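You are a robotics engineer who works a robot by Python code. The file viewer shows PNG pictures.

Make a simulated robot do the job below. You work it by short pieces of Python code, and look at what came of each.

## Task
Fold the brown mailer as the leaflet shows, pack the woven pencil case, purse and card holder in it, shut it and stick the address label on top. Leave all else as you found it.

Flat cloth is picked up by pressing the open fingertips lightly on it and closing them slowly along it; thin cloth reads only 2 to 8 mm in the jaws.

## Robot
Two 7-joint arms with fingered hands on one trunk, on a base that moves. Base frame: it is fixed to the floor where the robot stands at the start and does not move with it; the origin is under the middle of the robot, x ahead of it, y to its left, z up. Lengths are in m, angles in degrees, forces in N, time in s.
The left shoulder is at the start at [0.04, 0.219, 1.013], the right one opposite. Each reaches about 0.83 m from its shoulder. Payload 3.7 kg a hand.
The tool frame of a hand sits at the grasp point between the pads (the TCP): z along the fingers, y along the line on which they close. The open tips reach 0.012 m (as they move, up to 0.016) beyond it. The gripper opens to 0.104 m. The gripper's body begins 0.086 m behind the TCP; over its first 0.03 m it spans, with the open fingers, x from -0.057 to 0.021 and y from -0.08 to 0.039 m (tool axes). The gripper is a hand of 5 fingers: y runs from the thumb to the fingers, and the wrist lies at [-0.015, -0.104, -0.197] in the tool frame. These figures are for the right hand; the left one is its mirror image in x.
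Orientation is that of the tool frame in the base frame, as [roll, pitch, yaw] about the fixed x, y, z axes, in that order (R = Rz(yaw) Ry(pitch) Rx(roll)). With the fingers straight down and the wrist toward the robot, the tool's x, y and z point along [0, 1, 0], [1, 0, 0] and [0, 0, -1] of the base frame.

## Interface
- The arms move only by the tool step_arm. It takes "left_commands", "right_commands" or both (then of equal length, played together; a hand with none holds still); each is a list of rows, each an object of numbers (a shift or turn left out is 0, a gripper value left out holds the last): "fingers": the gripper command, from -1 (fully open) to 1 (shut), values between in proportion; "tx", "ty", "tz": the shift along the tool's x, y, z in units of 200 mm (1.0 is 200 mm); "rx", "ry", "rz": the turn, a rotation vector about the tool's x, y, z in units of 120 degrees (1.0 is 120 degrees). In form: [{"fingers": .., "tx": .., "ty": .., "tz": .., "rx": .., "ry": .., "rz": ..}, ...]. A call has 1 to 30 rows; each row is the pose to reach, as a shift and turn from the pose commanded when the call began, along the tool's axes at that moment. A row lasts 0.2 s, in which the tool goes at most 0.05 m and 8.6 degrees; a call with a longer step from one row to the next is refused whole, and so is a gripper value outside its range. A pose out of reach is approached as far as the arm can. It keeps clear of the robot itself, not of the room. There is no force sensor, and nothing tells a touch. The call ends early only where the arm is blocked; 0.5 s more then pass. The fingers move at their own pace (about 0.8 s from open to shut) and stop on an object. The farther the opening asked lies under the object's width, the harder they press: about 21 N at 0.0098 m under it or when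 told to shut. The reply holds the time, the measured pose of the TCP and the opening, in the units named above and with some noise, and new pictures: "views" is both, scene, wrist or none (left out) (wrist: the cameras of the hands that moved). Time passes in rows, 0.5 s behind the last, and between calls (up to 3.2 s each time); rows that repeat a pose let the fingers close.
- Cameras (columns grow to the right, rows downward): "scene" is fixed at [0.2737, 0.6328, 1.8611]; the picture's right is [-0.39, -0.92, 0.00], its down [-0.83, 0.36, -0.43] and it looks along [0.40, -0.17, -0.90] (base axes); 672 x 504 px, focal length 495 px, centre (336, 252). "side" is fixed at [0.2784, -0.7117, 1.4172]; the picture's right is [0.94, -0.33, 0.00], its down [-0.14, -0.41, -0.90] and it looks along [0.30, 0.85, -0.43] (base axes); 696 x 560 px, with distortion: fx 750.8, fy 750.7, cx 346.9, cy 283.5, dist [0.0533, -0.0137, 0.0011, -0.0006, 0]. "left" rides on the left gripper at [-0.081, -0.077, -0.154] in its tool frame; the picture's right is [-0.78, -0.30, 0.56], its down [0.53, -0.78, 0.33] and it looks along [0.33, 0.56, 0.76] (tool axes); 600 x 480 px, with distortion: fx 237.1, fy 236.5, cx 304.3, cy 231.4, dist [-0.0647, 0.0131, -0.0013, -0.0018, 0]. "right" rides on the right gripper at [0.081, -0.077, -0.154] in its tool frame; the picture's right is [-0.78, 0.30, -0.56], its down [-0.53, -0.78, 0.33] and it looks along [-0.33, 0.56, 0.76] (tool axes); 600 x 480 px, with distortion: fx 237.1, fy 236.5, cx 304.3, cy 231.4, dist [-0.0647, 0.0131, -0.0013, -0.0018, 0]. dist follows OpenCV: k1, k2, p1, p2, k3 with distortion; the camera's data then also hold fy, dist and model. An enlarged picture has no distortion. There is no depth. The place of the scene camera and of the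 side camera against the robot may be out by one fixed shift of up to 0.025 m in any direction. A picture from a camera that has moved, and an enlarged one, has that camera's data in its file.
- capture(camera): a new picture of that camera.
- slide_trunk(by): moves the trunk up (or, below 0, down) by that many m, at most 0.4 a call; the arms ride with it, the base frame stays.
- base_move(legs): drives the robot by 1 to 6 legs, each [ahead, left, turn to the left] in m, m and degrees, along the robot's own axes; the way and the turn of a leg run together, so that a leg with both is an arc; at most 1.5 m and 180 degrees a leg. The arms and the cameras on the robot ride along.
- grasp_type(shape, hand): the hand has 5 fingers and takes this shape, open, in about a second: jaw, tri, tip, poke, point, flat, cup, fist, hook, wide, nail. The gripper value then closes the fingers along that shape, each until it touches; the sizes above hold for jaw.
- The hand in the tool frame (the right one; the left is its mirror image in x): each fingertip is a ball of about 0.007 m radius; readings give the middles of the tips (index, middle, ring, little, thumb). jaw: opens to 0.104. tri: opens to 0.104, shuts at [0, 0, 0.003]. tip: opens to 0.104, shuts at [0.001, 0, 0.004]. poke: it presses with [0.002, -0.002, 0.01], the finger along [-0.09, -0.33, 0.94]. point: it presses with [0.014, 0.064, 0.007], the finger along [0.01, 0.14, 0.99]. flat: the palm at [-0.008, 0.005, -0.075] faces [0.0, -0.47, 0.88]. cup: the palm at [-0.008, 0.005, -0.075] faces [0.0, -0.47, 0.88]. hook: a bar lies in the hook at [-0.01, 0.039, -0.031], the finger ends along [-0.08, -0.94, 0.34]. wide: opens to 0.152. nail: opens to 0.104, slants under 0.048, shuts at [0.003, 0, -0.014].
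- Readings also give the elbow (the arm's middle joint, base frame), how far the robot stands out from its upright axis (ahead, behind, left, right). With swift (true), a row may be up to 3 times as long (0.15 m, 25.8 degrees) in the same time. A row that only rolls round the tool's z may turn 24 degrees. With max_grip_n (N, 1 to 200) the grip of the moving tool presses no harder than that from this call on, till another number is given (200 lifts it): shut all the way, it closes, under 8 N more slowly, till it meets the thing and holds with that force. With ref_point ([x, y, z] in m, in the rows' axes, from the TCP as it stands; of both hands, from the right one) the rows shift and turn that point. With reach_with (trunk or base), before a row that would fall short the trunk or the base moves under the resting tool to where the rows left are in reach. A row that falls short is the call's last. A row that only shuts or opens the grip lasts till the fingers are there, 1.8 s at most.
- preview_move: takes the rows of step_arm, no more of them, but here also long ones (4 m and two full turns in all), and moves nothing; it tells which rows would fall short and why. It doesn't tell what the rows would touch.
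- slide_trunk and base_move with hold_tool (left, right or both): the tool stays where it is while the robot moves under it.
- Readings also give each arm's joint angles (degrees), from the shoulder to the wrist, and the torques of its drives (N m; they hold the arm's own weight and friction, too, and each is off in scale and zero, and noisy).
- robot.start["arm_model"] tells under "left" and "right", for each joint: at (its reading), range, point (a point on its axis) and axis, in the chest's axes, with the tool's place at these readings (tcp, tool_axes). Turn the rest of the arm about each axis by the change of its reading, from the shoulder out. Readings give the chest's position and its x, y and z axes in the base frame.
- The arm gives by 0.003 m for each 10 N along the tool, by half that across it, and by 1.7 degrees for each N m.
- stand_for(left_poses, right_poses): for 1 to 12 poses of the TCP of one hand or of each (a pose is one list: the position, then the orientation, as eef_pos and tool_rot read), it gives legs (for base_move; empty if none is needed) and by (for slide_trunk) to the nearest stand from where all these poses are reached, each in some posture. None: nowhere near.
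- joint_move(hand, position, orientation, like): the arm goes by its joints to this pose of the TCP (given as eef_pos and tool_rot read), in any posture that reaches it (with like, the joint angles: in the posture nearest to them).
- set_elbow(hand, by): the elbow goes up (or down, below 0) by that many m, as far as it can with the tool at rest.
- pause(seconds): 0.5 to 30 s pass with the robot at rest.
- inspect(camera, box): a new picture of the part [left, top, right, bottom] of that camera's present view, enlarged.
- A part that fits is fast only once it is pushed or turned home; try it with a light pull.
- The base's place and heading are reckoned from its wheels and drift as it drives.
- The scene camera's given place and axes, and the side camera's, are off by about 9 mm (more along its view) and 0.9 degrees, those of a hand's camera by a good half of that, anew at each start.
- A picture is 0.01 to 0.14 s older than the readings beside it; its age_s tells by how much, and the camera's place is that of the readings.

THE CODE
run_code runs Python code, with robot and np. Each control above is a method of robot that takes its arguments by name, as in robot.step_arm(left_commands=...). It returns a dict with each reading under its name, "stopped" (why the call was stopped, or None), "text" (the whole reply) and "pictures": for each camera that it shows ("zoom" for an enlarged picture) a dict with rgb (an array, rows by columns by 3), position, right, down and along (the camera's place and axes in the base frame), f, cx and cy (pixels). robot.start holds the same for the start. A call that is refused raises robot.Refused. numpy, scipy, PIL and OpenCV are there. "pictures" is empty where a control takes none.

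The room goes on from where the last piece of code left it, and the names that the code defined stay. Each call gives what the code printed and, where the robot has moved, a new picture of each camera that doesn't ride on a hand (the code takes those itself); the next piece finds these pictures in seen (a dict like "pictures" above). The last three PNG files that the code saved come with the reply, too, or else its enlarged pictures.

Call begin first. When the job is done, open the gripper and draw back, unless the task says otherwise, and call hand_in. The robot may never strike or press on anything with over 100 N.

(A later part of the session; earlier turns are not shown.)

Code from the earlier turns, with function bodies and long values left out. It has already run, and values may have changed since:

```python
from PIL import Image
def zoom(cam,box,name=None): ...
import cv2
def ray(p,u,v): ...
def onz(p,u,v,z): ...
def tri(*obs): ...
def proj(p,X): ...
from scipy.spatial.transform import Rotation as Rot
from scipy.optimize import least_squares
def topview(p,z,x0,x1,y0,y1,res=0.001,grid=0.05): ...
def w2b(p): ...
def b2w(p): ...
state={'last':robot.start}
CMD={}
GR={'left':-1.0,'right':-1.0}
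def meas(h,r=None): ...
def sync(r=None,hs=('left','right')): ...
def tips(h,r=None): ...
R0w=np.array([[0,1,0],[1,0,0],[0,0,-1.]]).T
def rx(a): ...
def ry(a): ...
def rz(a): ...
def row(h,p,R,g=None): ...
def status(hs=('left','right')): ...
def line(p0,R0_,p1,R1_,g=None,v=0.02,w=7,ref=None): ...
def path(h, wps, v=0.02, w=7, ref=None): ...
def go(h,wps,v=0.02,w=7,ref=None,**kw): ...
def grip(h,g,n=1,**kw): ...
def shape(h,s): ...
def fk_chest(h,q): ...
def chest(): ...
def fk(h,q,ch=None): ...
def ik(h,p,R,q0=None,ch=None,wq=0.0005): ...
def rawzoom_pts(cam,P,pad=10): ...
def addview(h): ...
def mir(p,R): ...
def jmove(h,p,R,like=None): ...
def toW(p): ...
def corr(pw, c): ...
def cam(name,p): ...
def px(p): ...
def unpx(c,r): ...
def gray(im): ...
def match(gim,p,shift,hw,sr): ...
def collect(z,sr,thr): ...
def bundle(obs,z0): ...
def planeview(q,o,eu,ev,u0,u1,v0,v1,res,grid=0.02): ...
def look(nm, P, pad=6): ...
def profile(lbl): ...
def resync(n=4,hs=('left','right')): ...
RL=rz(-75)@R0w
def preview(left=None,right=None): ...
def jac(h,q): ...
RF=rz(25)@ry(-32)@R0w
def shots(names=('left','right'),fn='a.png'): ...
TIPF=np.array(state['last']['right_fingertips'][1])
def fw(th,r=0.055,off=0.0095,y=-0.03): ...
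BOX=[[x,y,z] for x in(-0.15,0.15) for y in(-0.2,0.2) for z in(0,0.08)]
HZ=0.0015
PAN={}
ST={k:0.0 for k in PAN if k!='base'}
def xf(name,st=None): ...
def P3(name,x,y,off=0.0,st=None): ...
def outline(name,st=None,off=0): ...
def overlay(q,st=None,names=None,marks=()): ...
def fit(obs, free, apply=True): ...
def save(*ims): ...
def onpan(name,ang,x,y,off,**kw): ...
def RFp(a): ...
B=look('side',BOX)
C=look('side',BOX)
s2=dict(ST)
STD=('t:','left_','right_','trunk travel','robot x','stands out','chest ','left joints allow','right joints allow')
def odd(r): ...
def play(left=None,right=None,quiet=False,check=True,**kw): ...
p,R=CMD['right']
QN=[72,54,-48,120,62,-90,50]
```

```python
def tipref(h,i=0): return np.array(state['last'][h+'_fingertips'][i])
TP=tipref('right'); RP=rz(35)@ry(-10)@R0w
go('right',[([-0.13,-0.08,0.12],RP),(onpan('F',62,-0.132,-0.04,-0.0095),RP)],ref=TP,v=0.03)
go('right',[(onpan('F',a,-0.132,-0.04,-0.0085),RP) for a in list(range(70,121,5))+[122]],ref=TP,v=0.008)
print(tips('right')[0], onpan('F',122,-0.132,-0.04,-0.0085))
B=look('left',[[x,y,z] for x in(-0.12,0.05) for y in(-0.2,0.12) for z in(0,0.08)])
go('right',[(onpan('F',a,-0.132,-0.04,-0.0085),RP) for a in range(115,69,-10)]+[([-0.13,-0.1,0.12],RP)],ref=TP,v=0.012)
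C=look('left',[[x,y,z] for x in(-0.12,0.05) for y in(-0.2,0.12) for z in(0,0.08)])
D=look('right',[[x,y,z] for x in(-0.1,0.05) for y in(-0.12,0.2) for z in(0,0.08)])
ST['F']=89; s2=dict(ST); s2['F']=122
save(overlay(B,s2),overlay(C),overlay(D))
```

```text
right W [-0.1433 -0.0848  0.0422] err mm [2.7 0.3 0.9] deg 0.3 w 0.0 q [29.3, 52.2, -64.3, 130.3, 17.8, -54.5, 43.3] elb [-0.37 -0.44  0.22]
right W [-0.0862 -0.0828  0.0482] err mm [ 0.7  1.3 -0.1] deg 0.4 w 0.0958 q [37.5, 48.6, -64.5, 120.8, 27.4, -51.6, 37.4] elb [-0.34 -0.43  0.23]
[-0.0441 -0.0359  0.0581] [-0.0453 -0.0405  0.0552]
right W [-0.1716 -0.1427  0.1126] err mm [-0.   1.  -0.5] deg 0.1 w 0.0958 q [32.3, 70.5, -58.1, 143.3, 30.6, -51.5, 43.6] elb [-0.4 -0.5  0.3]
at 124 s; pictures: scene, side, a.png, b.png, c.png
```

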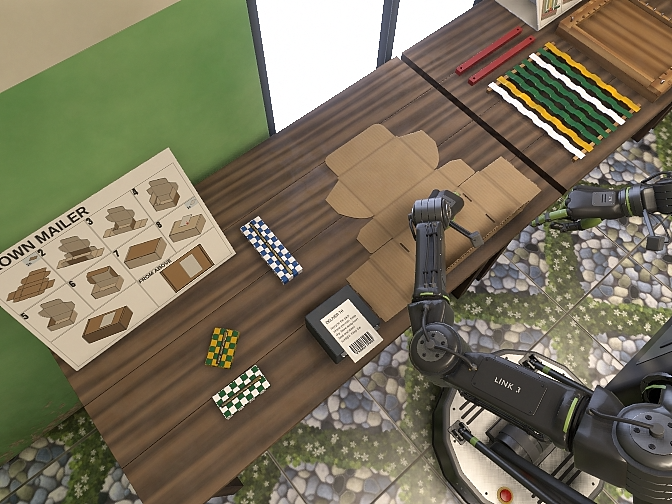

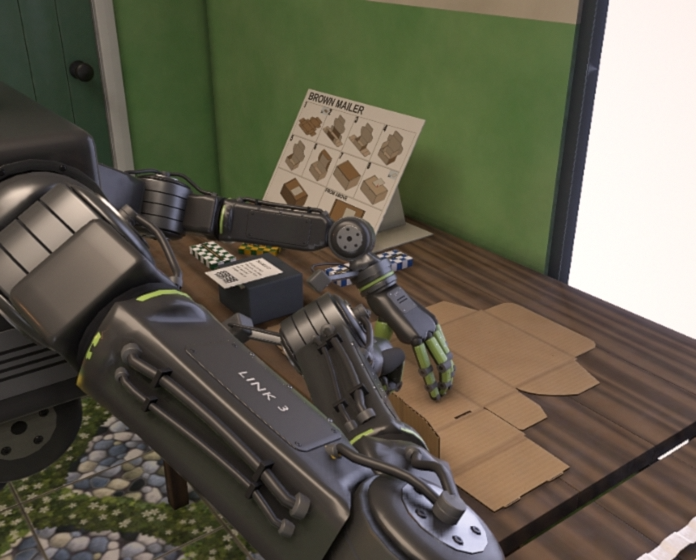

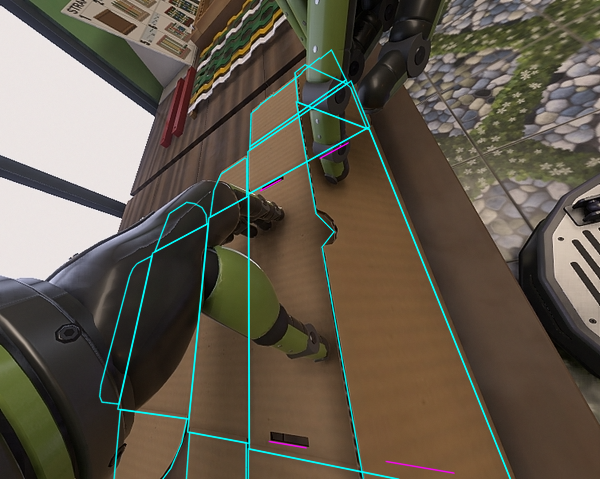

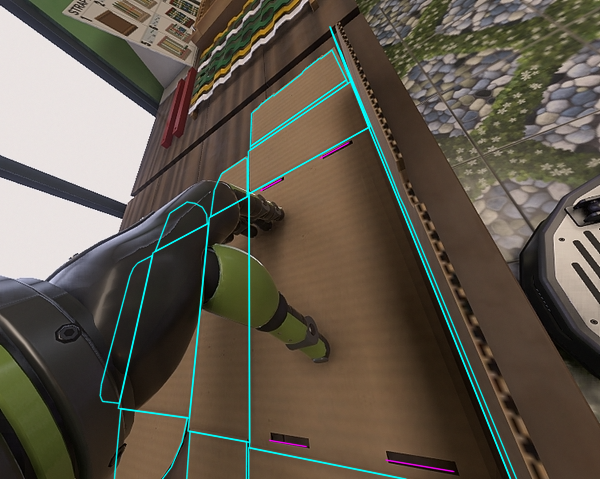

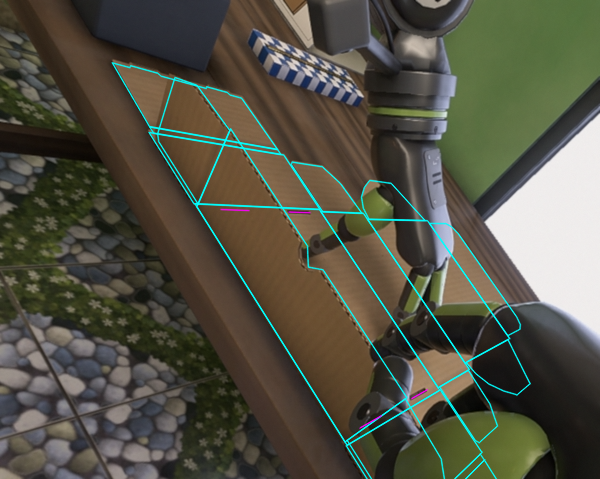

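```python
ST['F']=86
print(state['last']['right_fingertips'],state['last']['right_shape'])
from matplotlib.path import Path as MPath
def chain(pts):
    out=[]
    for (a,ra),(b,rb) in zip(pts[:-1],pts[1:]):
        a=np.array(a,float);b=np.array(b,float); n=int(np.ceil(np.linalg.norm(b-a)/7))+1
        for t in np.linspace(0,1,n): out.append(np.r_[a+(b-a)*t,ra+(rb-ra)*t]/1000)
    return out
MCP={'i':(12,33,-78),'m':(-10,36,-82),'r':(-30,33,-82),'l':(-47,26,-85)}
CURL={'m':[(-10,37,-29),(-10,6,-27),(-9,-4,-46)],'r':[(-27,33,-32),(-26,3,-36),(-25,-8,-54)],'l':[(-42,24,-42),(-39,0,-43),(-37,-9,-60)]}
SH={'jaw-1':{'i':[(8,46,-35),(7,55,-11),(6,58,3)],'m':[(-11,65,-39),(-11,65,-11),(-11,59,4)],'r':[(-29,60,-40),(-28,62,-15),(-28,59,0)],'l':[(-46,45,-55),(-44,54,-33),(-44,57,-19)],'t':[(3,-41,-50),(1,-53,-17),(0,-59,2)]},
'jaw0':{'i':[(8,46,-35),(7,43,-10),(6,33,3)],'m':[(-11,57,-34),(-11,47,-7),(-11,33,4)],'r':[(-29,52,-36),(-28,45,-11),(-28,34,0)],'l':[(-46,40,-50),(-44,40,-26),(-42,36,-12)],'t':[(3,-40,-50),(1,-40,-16),(0,-34,2)]},
'jaw1':{'i':[(8,20,-34),(7,13,-10),(6,5,4)],'m':[(-11,35,-28),(-11,16,-7),(-11,4,3)],'r':[(-29,32,-31),(-28,16,-10),(-27,5,1)],'l':[(-46,24,-46),(-44,14,-25),(-43,6,-13)],'t':[(3,-26,-47),(1,-13,-16),(0,-6,2)]},
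'point':dict(CURL,i=[(12,45,-37),(13,55,-13),(13,60,2)],t=[(22,-11,-55),(20,16,-35),(18,32,-27)]),
'tip-1':dict(CURL,i=[(5,46,-35),(3,54,-11),(1,56,4)],t=[(3,-41,-50),(1,-51,-17),(0,-54,3)]),
'poke':dict(CURL,i=[(6,20,-34),(3,13,-10),(2,4,4)],t=[(12,-38,-50),(12,-15,-25),(11,0,-38)]),
'nail':dict(CURL,i=[(5,57,-41),(3,45,-18),(1,27,-14)],t=[(3,-45,-52),(1,-48,-20),(1,-28,-15)]),
'flat':{'i':[(12,62,-45),(11,80,-29),(10,92,-19)],'m':[(-10,70,-48),(-10,91,-27),(-10,103,-16)],'r':[(-31,63,-52),(-32,82,-32),(-33,94,-20)],'l':[(-50,50,-62),(-53,63,-44),(-54,72,-33)],'t':[(35,3,-72),(41,38,-57),(42,57,-48)]}}
def spheres(sh):
    d=SH[sh]; out=[];lab=[]
    def add(l,n): out.extend(l); lab.extend([n]*len(l))
    for f in 'imrl': add(chain([(MCP[f],11),(d[f][0],9),(d[f][1],8),(d[f][2],7.5)]),f)
    add(chain([((12,-25,-92),16),(d['t'][0],12),(d['t'][1],9),(d['t'][2],8)]),'t')
    for f,x in zip('imrl',(0,-10,-20,-30)): add(chain([((x,-45,-118),20),((MCP[f][0],MCP[f][1]-6,MCP[f][2]-5),13)]),'palm')
    add(chain([((-15,-62,-141),30),((-15,-75,-158),36),((-15,-104,-197),50)]),'wrist')
    add(chain([((20,-85,-170),8),((75,-85,-168),8)])+chain([((83,-82,-160),22),((85,-83,-162),22)]),'cam')
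    return np.array(out),np.array(lab)
SPH={k:spheres(k) for k in SH}
def handpts(h,sh,p,R):
    S,lab=SPH[sh]; X=S[:,:3]*([-1,1,1] if h=='left' else [1,1,1]); return p+X@R.T,S[:,3],lab
def pdist(name,X,st=None):
    R,t=xf(name,st); L=(X-t)@R; o=np.array(PAN[name][3]); ins=MPath(o).contains_points(L[:,:2])
    a=o;b=np.roll(o,-1,0); ab=b-a; tt=np.clip(((L[:,None,:2]-a)*ab).sum(2)/(ab*ab).sum(1),0,1)
    d2=np.linalg.norm(L[:,None,:2]-(a+tt[...,None]*ab),axis=2).min(1); d2[ins]=0
    return np.hypot(d2,L[:,2]-HZ)-0.0015
OBST={'table':([-0.108,-1.0,-0.04],[0.51,0.87,0.0]),'disp':([-0.07,0.285,0],[0.06,0.41,0.065])}
def clear(h,sh,p,R,st=None,lim=0.008,other=None):
    X,r,lab=handpts(h,sh,p,R); out={}
    for n in PAN:
        d=pdist(n,X,st)-r
        for l in set(lab[d<lim]): out[n+':'+l]=round(float(d[lab==l].min()*1000))
    for n,(lo,hi) in OBST.items():
        d=np.linalg.norm(np.maximum(0,np.maximum(lo-X,X-hi)),axis=1)-r
        for l in set(lab[d<lim]): out[n+':'+l]=round(float(d[lab==l].min()*1000))
    if other is not None:
        X2,r2,l2=handpts(*other); D=np.linalg.norm(X[:,None]-X2,axis=2)-r[:,None]-r2
        i,j=np.unravel_index(D.argmin(),D.shape)
        if D[i,j]<0.03: out['other '+lab[i]+'/'+l2[j]]=round(float(D[i,j]*1000))
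    return {str(k):v for k,v in sorted(out.items())}
def drawhand(im,q,h,sh,p,R,col=(255,80,80)):
    X,r,_=handpts(h,sh,p,R); uv=proj(q,X); z=(X-q['position'])@q['along']
    for (u,v),rr,zz in zip(uv,r,z):
        if zz>0.03: cv2.circle(im,(int(u),int(v)),int(rr*q['f']/zz),col,1)
    return im
E=look('side',[[x,y,z] for x in(-0.2,0.15) for y in(-0.1,0.15) for z in(0,0.25)])
im=overlay(E); drawhand(im,E,'left','jaw-1',*meas('left'))
im2=np.ascontiguousarray(B['rgb']).copy()
save(im)
print(clear('left','jaw-1',*meas('left')))
```

```text
[[0.0139, 0.0622, 0.0008], [-0.0098, -0.0071, -0.0568], [-0.0253, -0.0093, -0.0631], [-0.0374, -0.0107, -0.0665], [0.0184, 0.031, -0.0277]] point
Traceback (most recent call last):
  File "code26", line 4, in <module>
    from matplotlib.path import Path as MPath
ModuleNotFoundError: No module named 'matplotlib'
at 124 s; pictures: none, as the robot has not moved
```

```python
def inpoly(o,P):
    a=o;b=np.roll(o,-1,0); y=P[:,None,1]; x=P[:,None,0]
    c=((a[:,1]>y)!=(b[:,1]>y))&(x<(b[:,0]-a[:,0])*(y-a[:,1])/(b[:,1]-a[:,1]+1e-15)+a[:,0])
    return c.sum(1)%2==1
def chain(pts):
    out=[]
    for (a,ra),(b,rb) in zip(pts[:-1],pts[1:]):
        a=np.array(a,float);b=np.array(b,float); n=int(np.ceil(np.linalg.norm(b-a)/7))+1
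        for t in np.linspace(0,1,n): out.append(np.r_[a+(b-a)*t,ra+(rb-ra)*t]/1000)
    return out
MCP={'i':(12,33,-78),'m':(-10,36,-82),'r':(-30,33,-82),'l':(-47,26,-85)}
CURL={'m':[(-10,37,-29),(-10,6,-27),(-9,-4,-46)],'r':[(-27,33,-32),(-26,3,-36),(-25,-8,-54)],'l':[(-42,24,-42),(-39,0,-43),(-37,-9,-60)]}
SH={'jaw-1':{'i':[(8,46,-35),(7,55,-11),(6,58,3)],'m':[(-11,65,-39),(-11,65,-11),(-11,59,4)],'r':[(-29,60,-40),(-28,62,-15),(-28,59,0)],'l':[(-46,45,-55),(-44,54,-33),(-44,57,-19)],'t':[(3,-41,-50),(1,-53,-17),(0,-59,2)]},
'jaw0':{'i':[(8,46,-35),(7,43,-10),(6,33,3)],'m':[(-11,57,-34),(-11,47,-7),(-11,33,4)],'r':[(-29,52,-36),(-28,45,-11),(-28,34,0)],'l':[(-46,40,-50),(-44,40,-26),(-42,36,-12)],'t':[(3,-40,-50),(1,-40,-16),(0,-34,2)]},
'jaw1':{'i':[(8,20,-34),(7,13,-10),(6,5,4)],'m':[(-11,35,-28),(-11,16,-7),(-11,4,3)],'r':[(-29,32,-31),(-28,16,-10),(-27,5,1)],'l':[(-46,24,-46),(-44,14,-25),(-43,6,-13)],'t':[(3,-26,-47),(1,-13,-16),(0,-6,2)]},
'point':dict(CURL,i=[(12,45,-37),(13,55,-13),(13,61,2)],t=[(22,-11,-55),(20,16,-35),(18,32,-27)]),
'tip-1':dict(CURL,i=[(5,46,-35),(3,54,-11),(1,56,4)],t=[(3,-41,-50),(1,-51,-17),(0,-54,3)]),
'poke':dict(CURL,i=[(6,20,-34),(3,13,-10),(2,4,4)],t=[(12,-38,-50),(12,-15,-25),(11,0,-38)]),
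'nail':dict(CURL,i=[(5,57,-41),(3,45,-18),(1,27,-14)],t=[(3,-45,-52),(1,-48,-20),(1,-28,-15)]),
'flat':{'i':[(12,62,-45),(11,80,-29),(10,92,-19)],'m':[(-10,70,-48),(-10,91,-27),(-10,103,-16)],'r':[(-31,63,-52),(-32,82,-32),(-33,94,-20)],'l':[(-50,50,-62),(-53,63,-44),(-54,72,-33)],'t':[(35,3,-72),(41,38,-57),(42,57,-48)]}}
def spheres(sh):
    d=SH[sh]; out=[];lab=[]
    def add(l,n): out.extend(l); lab.extend([n]*len(l))
    for f in 'imrl': add(chain([(MCP[f],11),(d[f][0],9),(d[f][1],8),(d[f][2],7.5)]),f)
    add(chain([((12,-25,-92),16),(d['t'][0],12),(d['t'][1],9),(d['t'][2],8)]),'t')
    for f,x in zip('imrl',(0,-10,-20,-30)): add(chain([((x,-45,-118),20),((MCP[f][0],MCP[f][1]-6,MCP[f][2]-5),13)]),'palm')
    add(chain([((-15,-62,-141),30),((-15,-75,-158),36),((-15,-104,-197),50)]),'wrist')
    add(chain([((20,-85,-170),8),((75,-85,-168),8)])+chain([((83,-82,-160),22),((85,-83,-162),22)]),'cam')
    return np.array(out),np.array(lab)
SPH={k:spheres(k) for k in SH}
def handpts(h,sh,p,R):
    S,lab=SPH[sh]; X=S[:,:3]*([-1,1,1] if h=='left' else [1,1,1]); return p+X@R.T,S[:,3],lab
def pdist(name,X,st=None):
    R,t=xf(name,st); L=(X-t)@R; o=np.array(PAN[name][3]); ins=inpoly(o,L[:,:2])
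    a=o;b=np.roll(o,-1,0); ab=b-a; tt=np.clip(((L[:,None,:2]-a)*ab).sum(2)/(ab*ab).sum(1),0,1)
    d2=np.linalg.norm(L[:,None,:2]-(a+tt[...,None]*ab),axis=2).min(1); d2[ins]=0
    return np.hypot(d2,L[:,2]-HZ)-0.0015
OBST={'table':([-0.108,-1.0,-0.04],[0.51,0.87,0.0]),'disp':([-0.07,0.285,0],[0.06,0.41,0.065])}
def clear(h,sh,p,R,st=None,lim=0.008,other=None):
    X,r,lab=handpts(h,sh,p,R); out={}
    for n in PAN:
        d=pdist(n,X,st)-r
        for l in set(lab[d<lim]): out[n+':'+l]=round(float(d[lab==l].min()*1000))
    for n,(lo,hi) in OBST.items():
        d=np.linalg.norm(np.maximum(0,np.maximum(lo-X,X-hi)),axis=1)-r
        for l in set(lab[d<lim]): out[n+':'+l]=round(float(d[lab==l].min()*1000))
    if other is not None:
        X2,r2,l2=handpts(*other); D=np.linalg.norm(X[:,None]-X2,axis=2)-r[:,None]-r2
        i,j=np.unravel_index(D.argmin(),D.shape)
        if D[i,j]<0.03: out['other '+lab[i]+'/'+l2[j]]=round(float(D[i,j]*1000))
    return {str(k):v for k,v in sorted(out.items())}
def drawhand(im,q,h,sh,p,R,col=(255,80,80)):
    X,r,_=handpts(h,sh,p,R); uv=proj(q,X); z=(X-q['position'])@q['along']
    for (u,v),rr,zz in zip(uv,r,z):
        if zz>0.03: cv2.circle(im,(int(u),int(v)),int(rr*q['f']/zz),col,1)
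    return im
go('right',[([-0.1,-0.35,0.16],rz(10)@R0w)],v=0.03)
E=look('scene',[[x,y,z] for x in(-0.2,0.15) for y in(-0.1,0.15) for z in(0,0.25)])
im=np.ascontiguousarray(E['rgb']).copy(); drawhand(im,E,'left','jaw-1',*meas('left'))
G=look('right',[[x,y,z] for x in(-0.1,0.1) for y in(-0.1,0.15) for z in(0,0.25)])
im2=np.ascontiguousarray(G['rgb']).copy(); drawhand(im2,G,'left','jaw-1',*meas('left'))
save(im,im2)
print(clear('left','jaw-1',*meas('left')))
```

```text
right W [-0.0973 -0.3505  0.1587] err mm [ 2.7 -0.5 -1.3] deg 0.2 w 0.0958 q [39.9, 89.2, -48.1, 121.4, 67.9, -49.7, 29.5] elb [-0.46 -0.52  0.39]
{'base:i': 2, 'base:m': 1, 'base:r': 5, 'base:t': 0, 'table:i': 5, 'table:m': 4, 'table:t': 3}
at 126 s; pictures: scene, side, a.png, b.png
```

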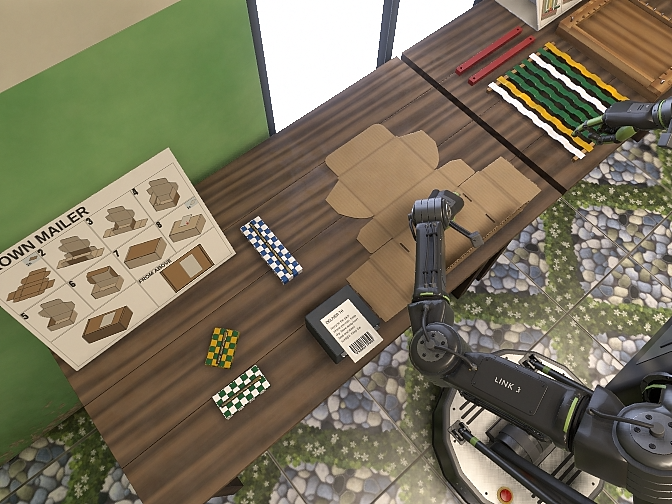

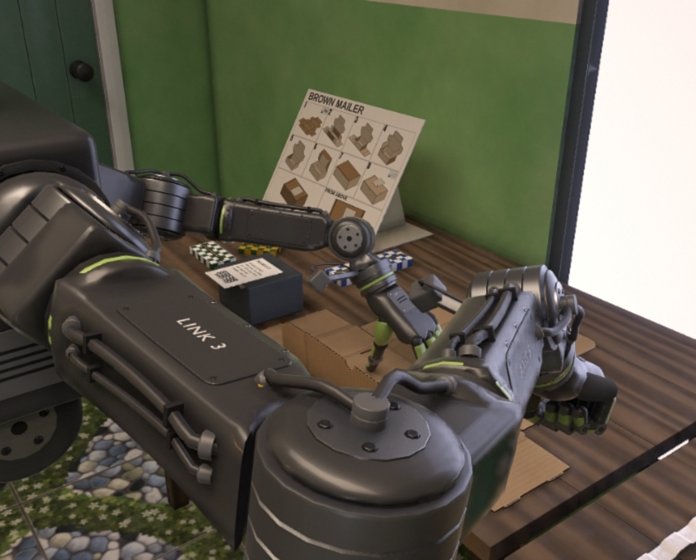

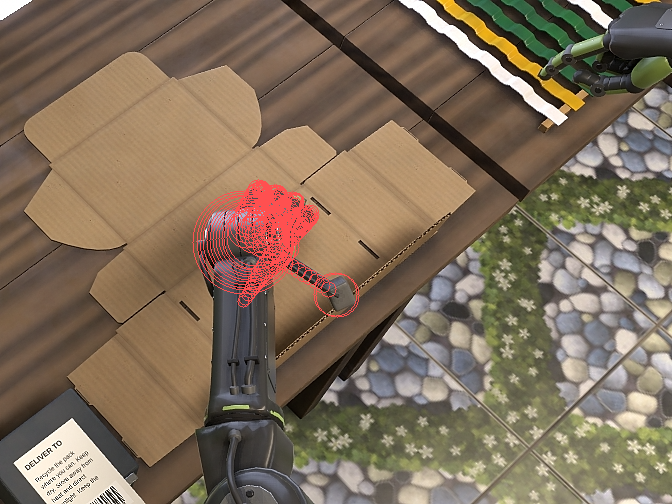

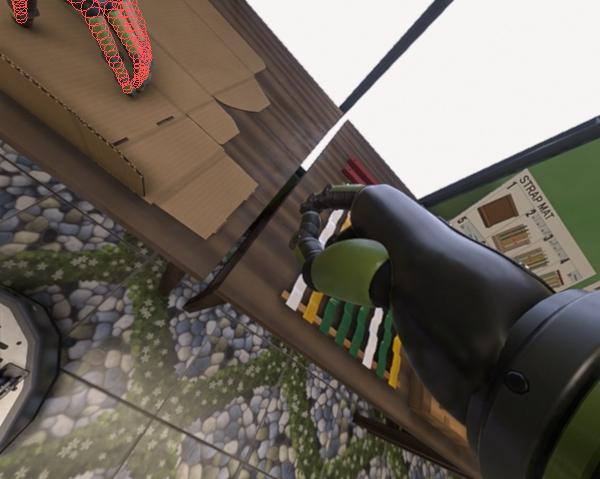

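```python
RS0=np.array([[1,0,0],[0,0,-1],[0,1,0.]]).T
def scoop(rho,psi,al): return ry(-rho)@rz(-psi)@rx(-al)@RS0
TM=np.array([-0.011,0.059,0.004])
s=dict(ST); s.update(x=-0.03,y=0,yaw=0)
q=np.array([60,50,-50,80,90,-60,-30.])
def bw(a):
    s2=dict(s); s2['B']=a; s2['lid']=5
    rho=np.interp(a,[18,60,125],[15,45,85]); al=np.interp(a,[18,50,90,125],[15,5,-5,-10]); psi=np.interp(a,[18,60,125],[10,5,0])
    R=scoop(rho,psi,al); c=P3('lid',0.172,-0.105,-0.0095,s2)
    return c-R@TM,R,s2
pl=np.array([-0.03-0.072,-0.03,0.0125])
for a in(18,30,45,60,75,90,105,124):
    p,R,s2=bw(a); q,e,an=ik('right',p,R,q)
    print(a,np.round(q),round(e,3),round(an,1),np.round(fk('right',q)[2][[3,5]],2).tolist(),clear('right','jaw-1',p,R,s2,0.004,other=('left','jaw-1',pl,R0w)))
print(clear('left','jaw-1',pl,R0w,s2))
```

```text
18 [ 57.  26. -55.  53.  90. -58. 102.] 0.0 0.0 [[-0.22, -0.33, 0.25], [0.06, -0.25, 0.22]] {'B:l': -1, 'B:r': -2, 'DR:i': -10, 'DR:m': -5, 'DR:r': -4, 'eBR:l': -7, 'eBR:r': -5, 'lid:i': 3, 'lid:m': 1, 'lid:r': -3}
30 [ 52.  32. -52.  64.  92. -52.  97.] 0.0 0.0 [[-0.25, -0.36, 0.24], [0.03, -0.27, 0.22]] {'B:l': 0, 'B:r': -2, 'DR:i': -9, 'DR:m': -3, 'DR:r': -4, 'eBR:l': -6, 'eBR:r': -5, 'lid:i': 3, 'lid:m': 1, 'lid:r': -3}
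45 [ 44.  36. -46.  73.  96. -45.  86.] 0.0 0.0 [[-0.28, -0.38, 0.22], [-0.01, -0.28, 0.2]] {'B:l': 2, 'B:r': -2, 'DR:i': -10, 'DR:m': 0, 'DR:r': -5, 'eBR:l': -5, 'eBR:r': -4, 'lid:m': 1, 'lid:r': -4}
60 [ 36.  39. -40.  79. 102. -42.  70.] 0.0 0.0 [[-0.31, -0.39, 0.2], [-0.04, -0.3, 0.19]] {'B:l': 4, 'B:r': -2, 'DR:i': -10, 'DR:m': 0, 'DR:r': -6, 'eBR:l': -5, 'eBR:r': -3, 'lid:m': 1, 'lid:r': -4}
75 [ 28.  39. -32.  84. 108. -42.  55.] 0.0 0.0 [[-0.34, -0.4, 0.18], [-0.06, -0.31, 0.17]] {'B:r': -2, 'DR:i': -8, 'DR:m': 1, 'DR:r': -7, 'eBR:l': -3, 'eBR:r': -2, 'lid:m': 1, 'lid:r': -5}
90 [ 20.  37. -25.  85. 114. -45.  38.] 0.0 0.0 [[-0.37, -0.39, 0.16], [-0.08, -0.32, 0.15]] {'B:r': -2, 'DR:i': -3, 'DR:m': 1, 'DR:r': -8, 'eBR:l': -1, 'eBR:r': -1, 'lid:m': 1, 'lid:r': -5}
105 [ 14.  35. -19.  87. 117. -48.  22.] 0.0 0.0 [[-0.4, -0.38, 0.15], [-0.11, -0.32, 0.13]] {'B:r': -1, 'DR:i': 2, 'DR:m': 1, 'DR:r': -9, 'eBR:l': 1, 'eBR:r': -1, 'lid:m': 1, 'lid:r': -4}
124 [  8.  31. -13.  85. 121. -54.   3.] 0.0 0.0 [[-0.42, -0.37, 0.13], [-0.13, -0.33, 0.1]] {'B:r': 0, 'DR:m': 0, 'DR:r': -9, 'eBR:l': 3, 'eBR:r': -1, 'lid:m': 1, 'lid:r': -4}
{'base:i': -1, 'base:m': -2, 'base:r': 2, 'table:i': 2, 'table:m': 1, 'table:r': 5}
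at 126 s; pictures: none, as the robot has not moved
```

```python
go('left',[([0.022,0,0.03],RL),([0.02,0,0.13],RL),([-0.07,-0.03,0.14],R0w)],v=0.025)
c=P3('F',-0.074-0.036,-0.03); print(c)
go('left',[(c+[0,0,0.06],R0w,0.0),(c,R0w,0.0)],v=0.015)
grip('left',1.0,max_grip_n=10)
print(state['last']['left_fingertips'])
shape('right','jaw')
P=shots()
```

```text
left W [-0.0694 -0.0326  0.1381] err mm [ 0.6 -2.6 -1.9] deg 0.6 w 0.0999 q [63.1, 9.8, -74.8, 107.0, 28.3, -103.1, 80.7] elb [-0.19  0.27  0.26]
[-0.0715 -0.0309  0.0374]
left W [-0.0715 -0.031   0.0369] err mm [ 0.  -0.1 -0.5] deg 0.4 w 0.0515 q [55.2, 11.1, -83.5, 99.8, 19.2, -90.7, 84.0] elb [-0.21  0.28  0.22]
left W [-0.0715 -0.0311  0.0368] err mm [-0.  -0.2 -0.6] deg 0.4 w 0.0 q [55.3, 11.1, -83.5, 99.8, 19.2, -90.7, 83.9] elb [-0.21  0.28  0.22]
[[-0.0046, 0.0035, 0.0047], [0.0115, 0.005, 0.003], [0.0281, 0.0034, 0.0013], [0.043, 0.0023, -0.0133], [-0.0002, -0.0101, 0.003]]
at 136 s; pictures: scene, side, a.png
```

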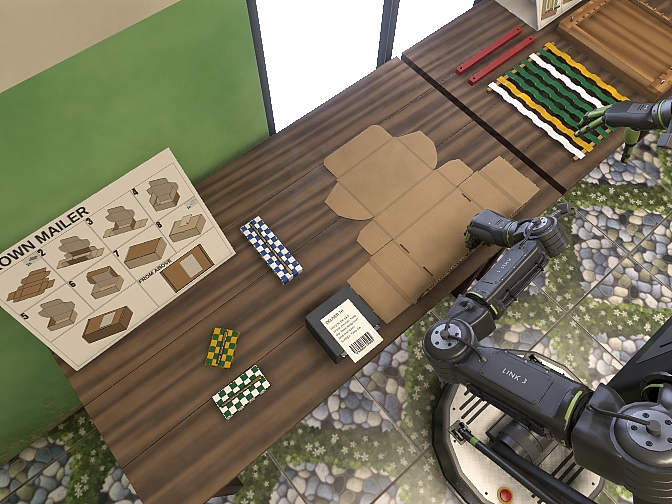

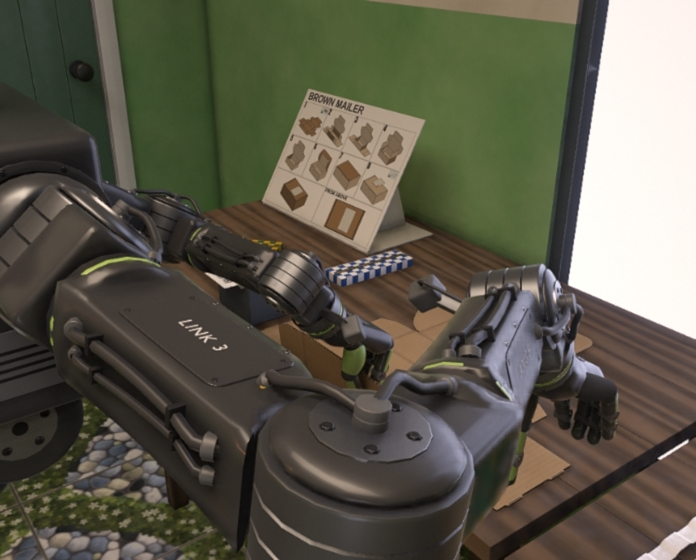

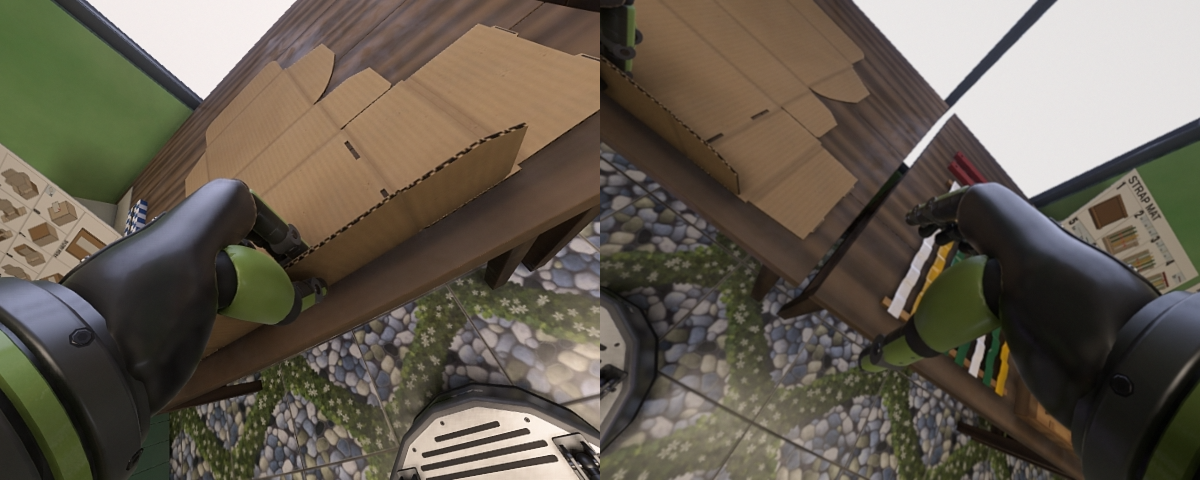

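```python
r=robot.set_elbow(hand='left',by=0.08); state['last']=r; print(odd(r)); status(['left'])
p,R=CMD['left']
go('left',[(p+[-0.08,0,0.001],rz(-2)@R)],v=0.008)
Rr=scoop(15,10,15)
go('right',[([0.12,-0.27,0.12],Rr)],ref=TM,v=0.03)
BIG=[[x,y,z] for x in(-0.18,0.3) for y in(-0.28,0.28) for z in(0,0.08)]
A=look('scene',BIG); B=look('side',BIG); 
ST.update(x=-0.076,yaw=0.5,y=0.002)
save(overlay(A),overlay(B))
```

```text
[]
left W [-0.0716 -0.0312  0.0369] err mm [-0.1 -0.2 -0.5] deg 0.4 w 0.0 q [73.4, 10.1, -103.4, 100.0, 33.1, -82.3, 101.2] elb [-0.18  0.27  0.3 ]
left W [-0.1489 -0.033   0.0384] err mm [ 2.6 -2.1 -0. ] deg 0.5 w 0.0 q [71.1, 9.1, -106.4, 113.0, 29.4, -92.2, 109.6] elb [-0.18  0.27  0.29]
right W [ 0.1168 -0.2618  0.1786] err mm [-0.6 -1.1 -0.8] deg 0.2 w 0.1038 q [60.1, 42.0, -41.8, 54.3, 94.6, -77.3, 93.8] elb [-0.26 -0.41  0.29]
at 144 s; pictures: scene, side, a.png, b.png
```

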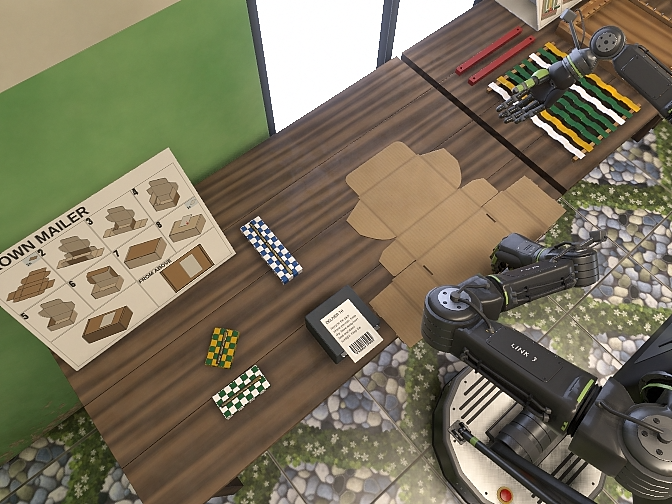

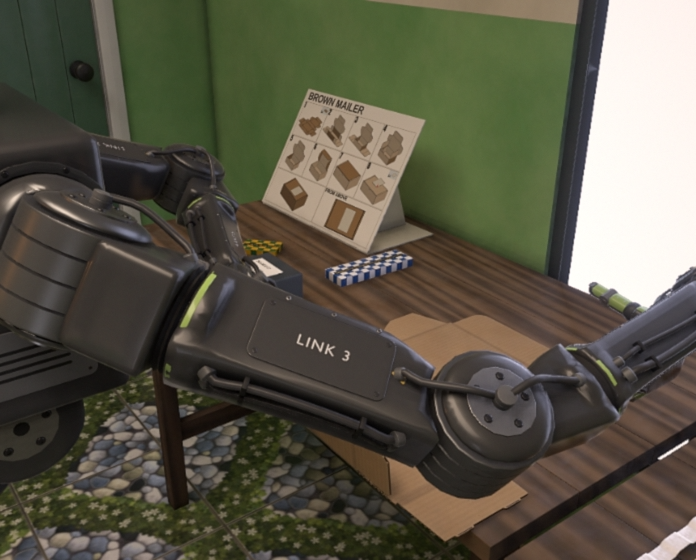

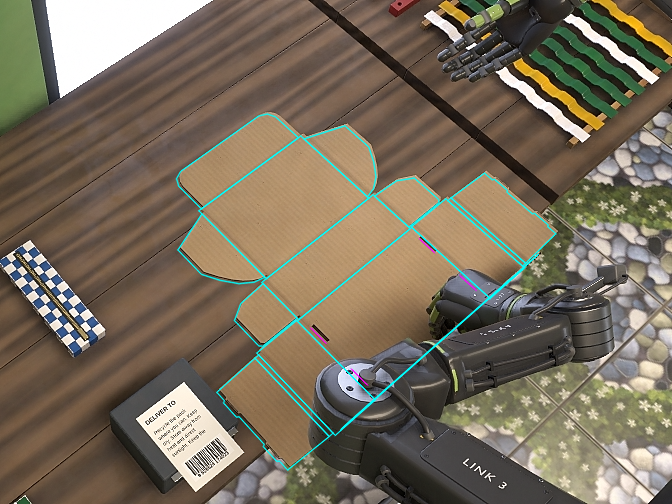

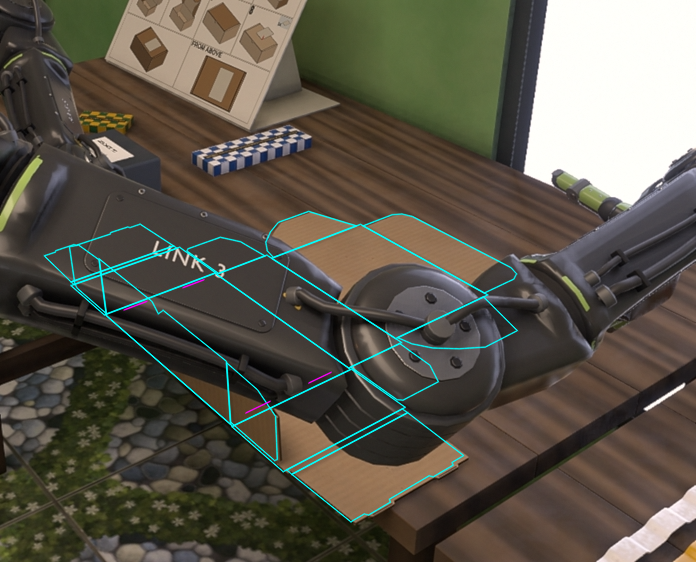

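```python
pL0,RL0=CMD['left']; pL0=pL0-[0,0,0.001]; EDGE=np.array([-0.107,0,0.0])
def tiltpose(a): return EDGE+ry(-a)@(pL0-EDGE), ry(-a*0.6)@RL0
go('left',[tiltpose(a) for a in(3,6,9,12,15)],v=0.005)
A=look('right',[[x,y,z] for x in(-0.05,0.3) for y in(-0.2,0.1) for z in(0,0.1)])
B=look('scene',BIG)
C=look('left',[[x,y,z] for x in(-0.05,0.3) for y in(-0.3,0.0) for z in(0,0.1)])
save(A['rgb'],B['rgb'],C['rgb'])
```

```text
left W [-0.1583 -0.0331  0.026 ] err mm [ 1.3 -2.2  1.3] deg 0.5 w 0.0 q [68.3, 6.2, -112.7, 114.6, 17.5, -98.5, 115.8] elb [-0.18  0.25  0.28]
at 145 s; pictures: scene, side, a.png, b.png, c.png
```

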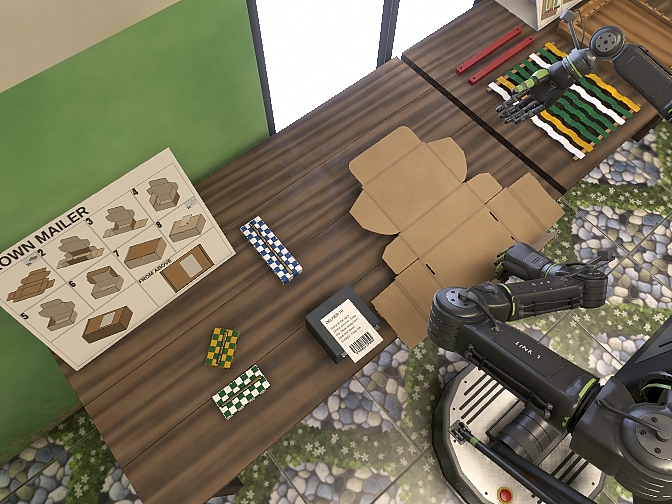

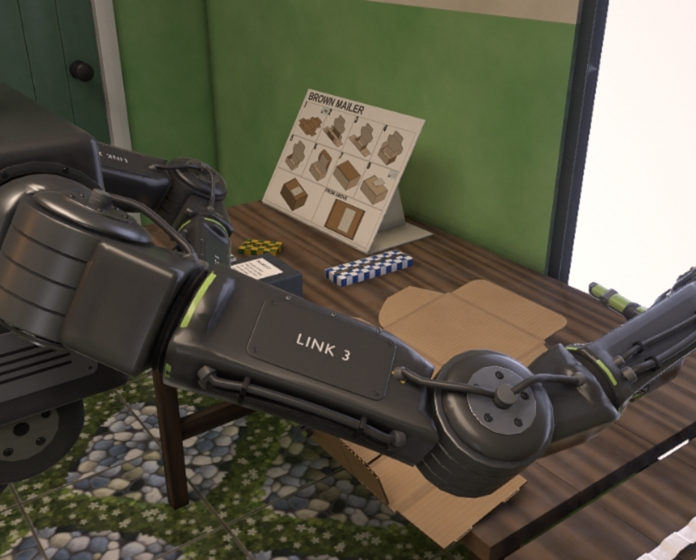

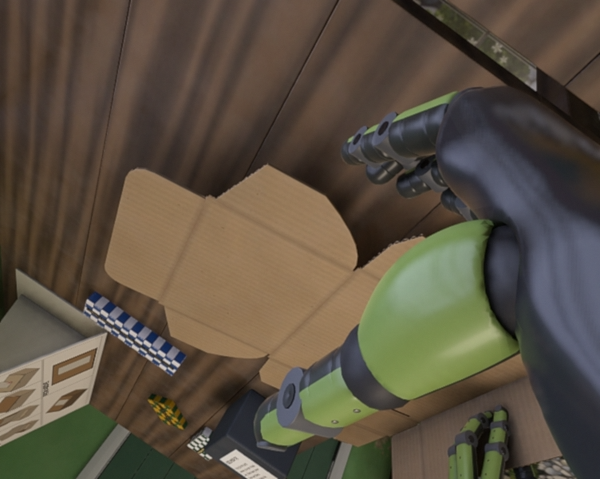

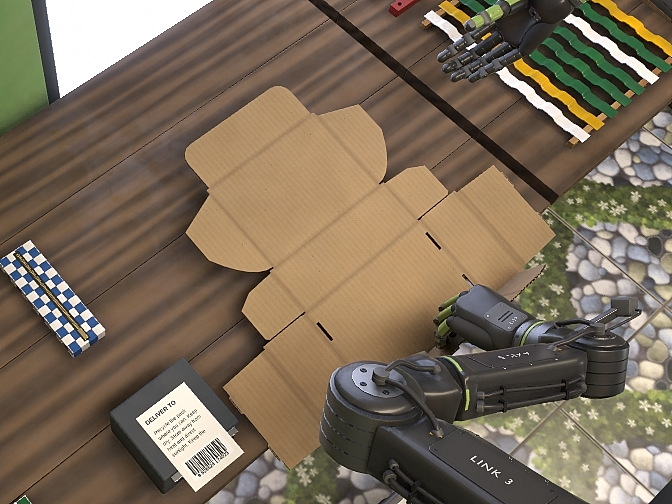

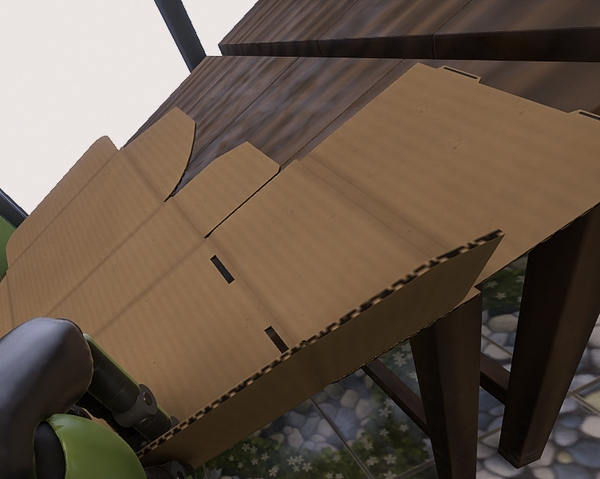

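```python
print(tri((A,268,165),(B,358,104),(C,177,106)))
print(tri((A,207,196),(B,311,114),(C,118,149)))
print(tri((A,357,268),(B,381,183),(C,165,202)))
print(tri((B,494,165),(C,418,63)))
for x in(0.125,):
    p=np.array([x,-0.2,0.022])-Rr@TM; print(clear('right','jaw-1',p,Rr,lim=0.012))
```

```text
(array([ 0.1801, -0.1704,  0.0576]), [0.0018, 0.0018, 0.0021])
(array([ 0.2104, -0.1008,  0.0619]), [0.0008, 0.0007, 0.0005])
(array([ 0.0684, -0.1092,  0.0368]), [0.001, 0.0014, 0.0013])
(array([-0.0105, -0.2727,  0.0223]), [0.0002, 0.0002])
{'table:m': 11, 'table:r': 11}
at 145 s; pictures: none, as the robot has not moved
```

```python
go('left',[tiltpose(19)],v=0.005)
Rr=scoop(15,8,8)
print(clear('right','jaw-1',np.array([0.092,-0.22,0.021])-Rr@TM,Rr,lim=0.012))
go('right',[([0.095,-0.23,0.06],Rr),([0.092,-0.22,0.021],Rr)],ref=TM,v=0.015)
A=look('right',[[x,y,z] for x in(-0.05,0.3) for y in(-0.25,0.1) for z in(0,0.1)])
go('right',[([0.092,-0.16,0.021],Rr)],ref=TM,v=0.01)
C=look('left',[[x,y,z] for x in(-0.05,0.3) for y in(-0.3,0.0) for z in(0,0.1)])
B=look('scene',BIG)
save(A['rgb'],B['rgb'],C['rgb'])
```

```text
left W [-0.1596 -0.0331  0.0217] err mm [ 1.7 -2.1  0.8] deg 0.2 w 0.0 q [67.6, 5.4, -114.3, 114.4, 14.9, -100.0, 116.8] elb [-0.19  0.25  0.27]
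{'table:l': 9, 'table:m': 9, 'table:r': 8}
right W [ 0.0866 -0.2178  0.0807] err mm [-1.2 -0.5 -0.3] deg 0.1 w 0.1038 q [47.2, 38.1, -40.2, 53.4, 100.3, -68.7, 82.5] elb [-0.28 -0.39  0.24]
right W [ 0.0874 -0.1567  0.0823] err mm [-0.4  0.6  1.3] deg 0.2 w 0.1038 q [45.8, 35.3, -42.2, 61.1, 95.8, -63.7, 91.4] elb [-0.28 -0.37  0.23]
at 150 s; pictures: scene, side, a.png, b.png, c.png
```

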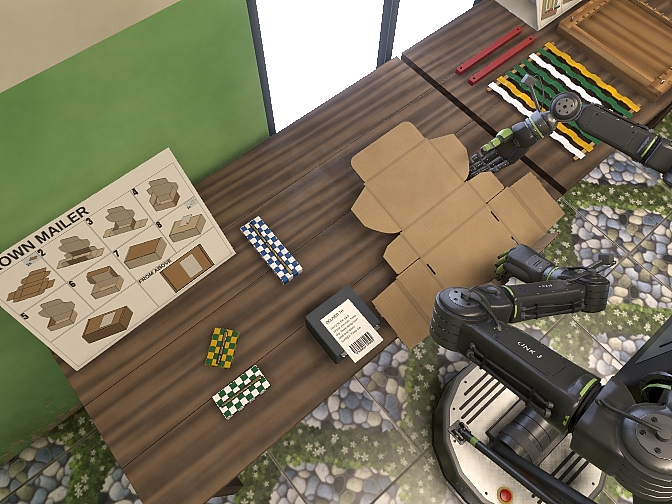

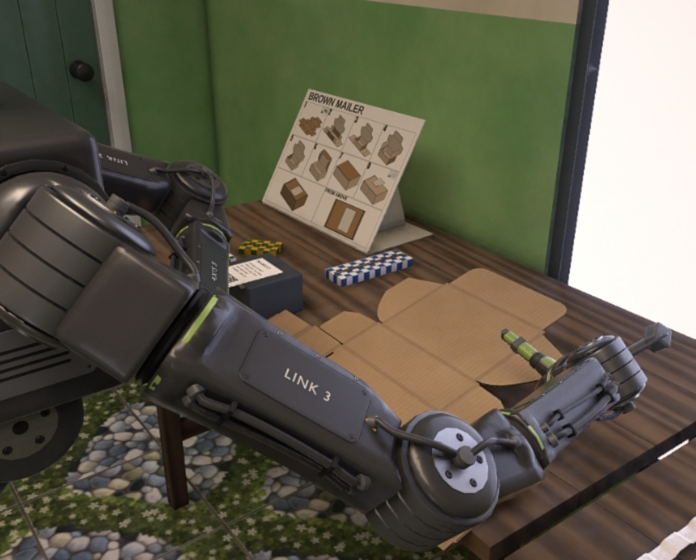

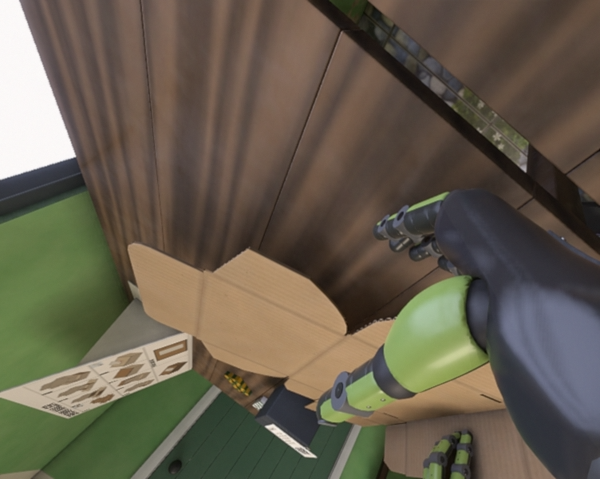

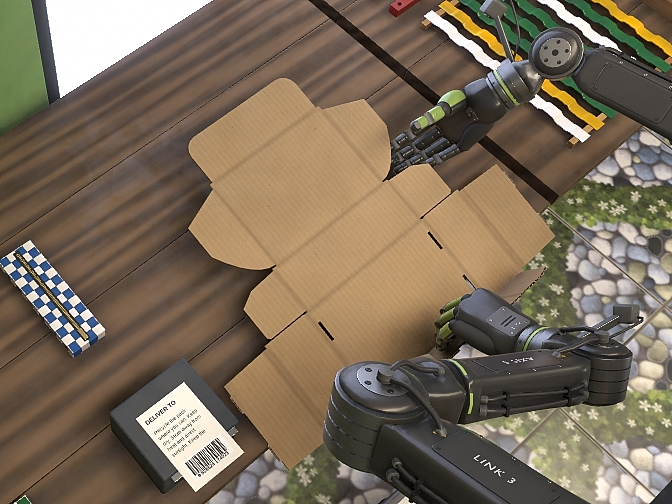

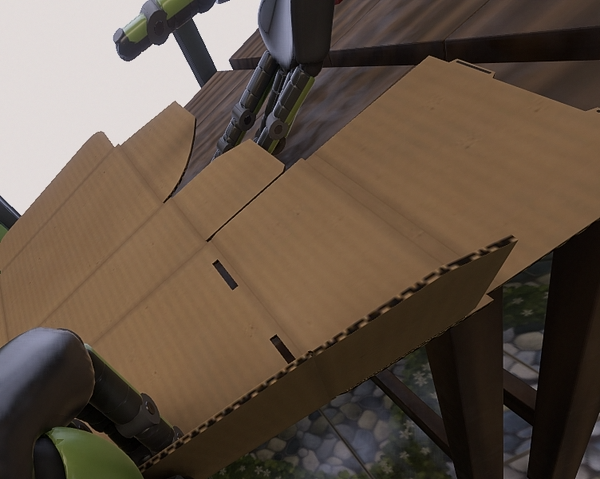

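```python
go('right',[([0.092,-0.108,0.021],Rr)],ref=TM,v=0.01)
go('left',[tiltpose(a) for a in(15,10,5,0)],v=0.005)
p,R=CMD['left']
play(left=path('left',[(p+[0.045,0,0],R)],v=0.0075),right=path('right',[([0.137,-0.108,0.021],Rr)],ref=TM,v=0.0075))
C=look('left',[[x,y,z] for x in(-0.05,0.3) for y in(-0.3,0.0) for z in(0,0.1)])
B=look('scene',BIG)
ST.update(x=-0.031,B=12)
save(overlay(B),overlay(C))
```

```text
right W [ 0.0881 -0.1057  0.0817] err mm [ 0.3 -0.4  0.7] deg 0.2 w 0.1038 q [46.6, 32.5, -46.1, 65.2, 92.7, -59.4, 98.2] elb [-0.27 -0.36  0.22]
left W [-0.149  -0.0333  0.0365] err mm [ 2.5 -2.4 -0.9] deg 0.4 w 0.0 q [71.0, 8.8, -106.3, 113.1, 29.4, -92.8, 109.5] elb [-0.18  0.26  0.29]
left W [-0.1043 -0.0337  0.0359] err mm [ 2.2 -2.8 -1.5] deg 0.4 w 0.0 q [72.3, 9.9, -104.8, 105.9, 31.0, -86.1, 104.0] elb [-0.18  0.27  0.3 ]
right W [ 0.1332 -0.1056  0.0816] err mm [ 0.4 -0.3  0.6] deg 0.2 w 0.1038 q [53.8, 24.2, -45.1, 46.3, 94.0, -62.7, 88.6] elb [-0.23 -0.32  0.24]
at 156 s; pictures: scene, side, a.png, b.png
```

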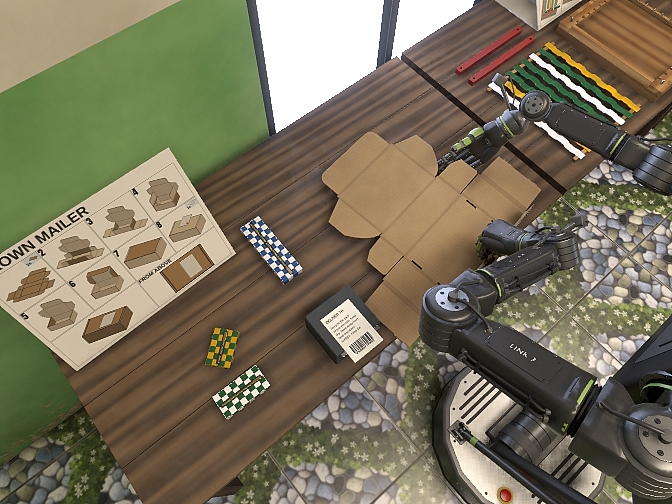

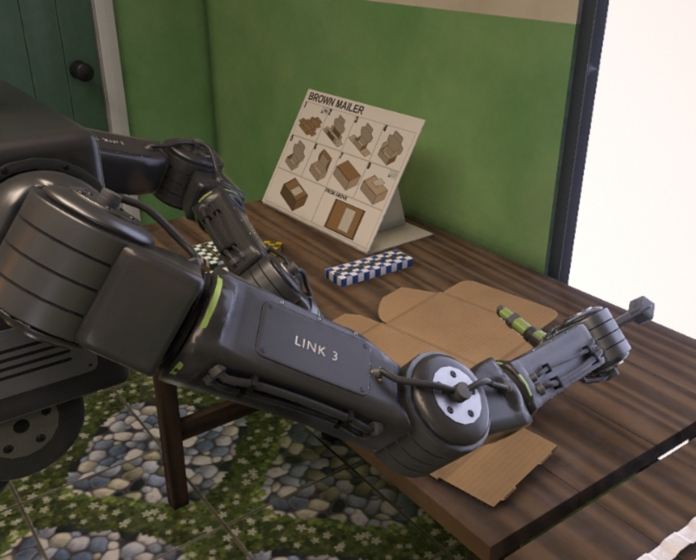

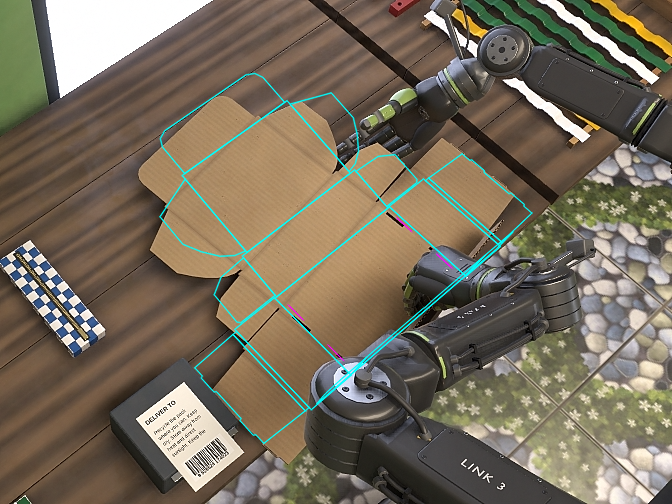

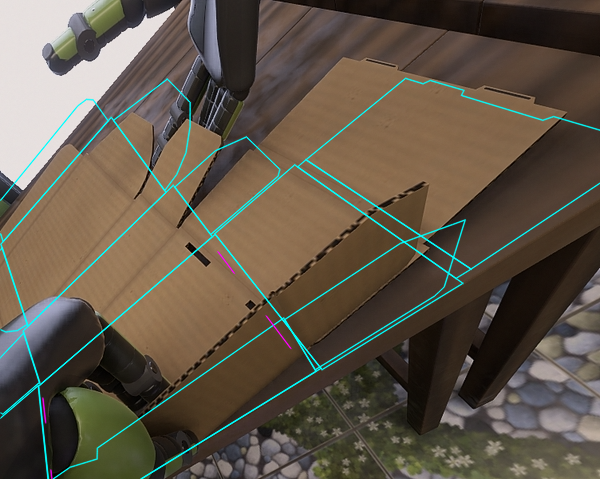

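```python
grip('left',-1.0,max_grip_n=200)
p,R=CMD['left']; RLh=rz(4)@R0w
go('left',[([-0.104,-0.033,0.03],RLh),([-0.104,-0.033,0.0105],RLh)],v=0.005)
print(tips('left'))
C=look('left',[[x,y,z] for x in(-0.05,0.3) for y in(-0.3,0.0) for z in(0,0.1)])
B=look('scene',BIG)
save(B['rgb'],C['rgb'])
```

```text
left W [-0.1047 -0.0337  0.0354] err mm [ 1.8 -2.8 -2. ] deg 0.3 w 0.1029 q [72.3, 9.9, -104.8, 105.9, 31.0, -86.0, 104.0] elb [-0.18  0.27  0.3 ]
left W [-0.1018 -0.0359  0.0134] err mm [ 2.2 -2.9  2.9] deg 1.4 w 0.1021 q [69.6, 7.1, -106.1, 101.4, 28.7, -88.2, 109.3] elb [-0.18  0.26  0.28]
[[-0.0445 -0.0377  0.0113]
 [-0.0431 -0.0208  0.0118]
 [-0.0452 -0.0045  0.0146]
 [-0.0481  0.0103  0.0337]
 [-0.1605 -0.0404  0.0098]]
at 160 s; pictures: scene, side, a.png, b.png
```

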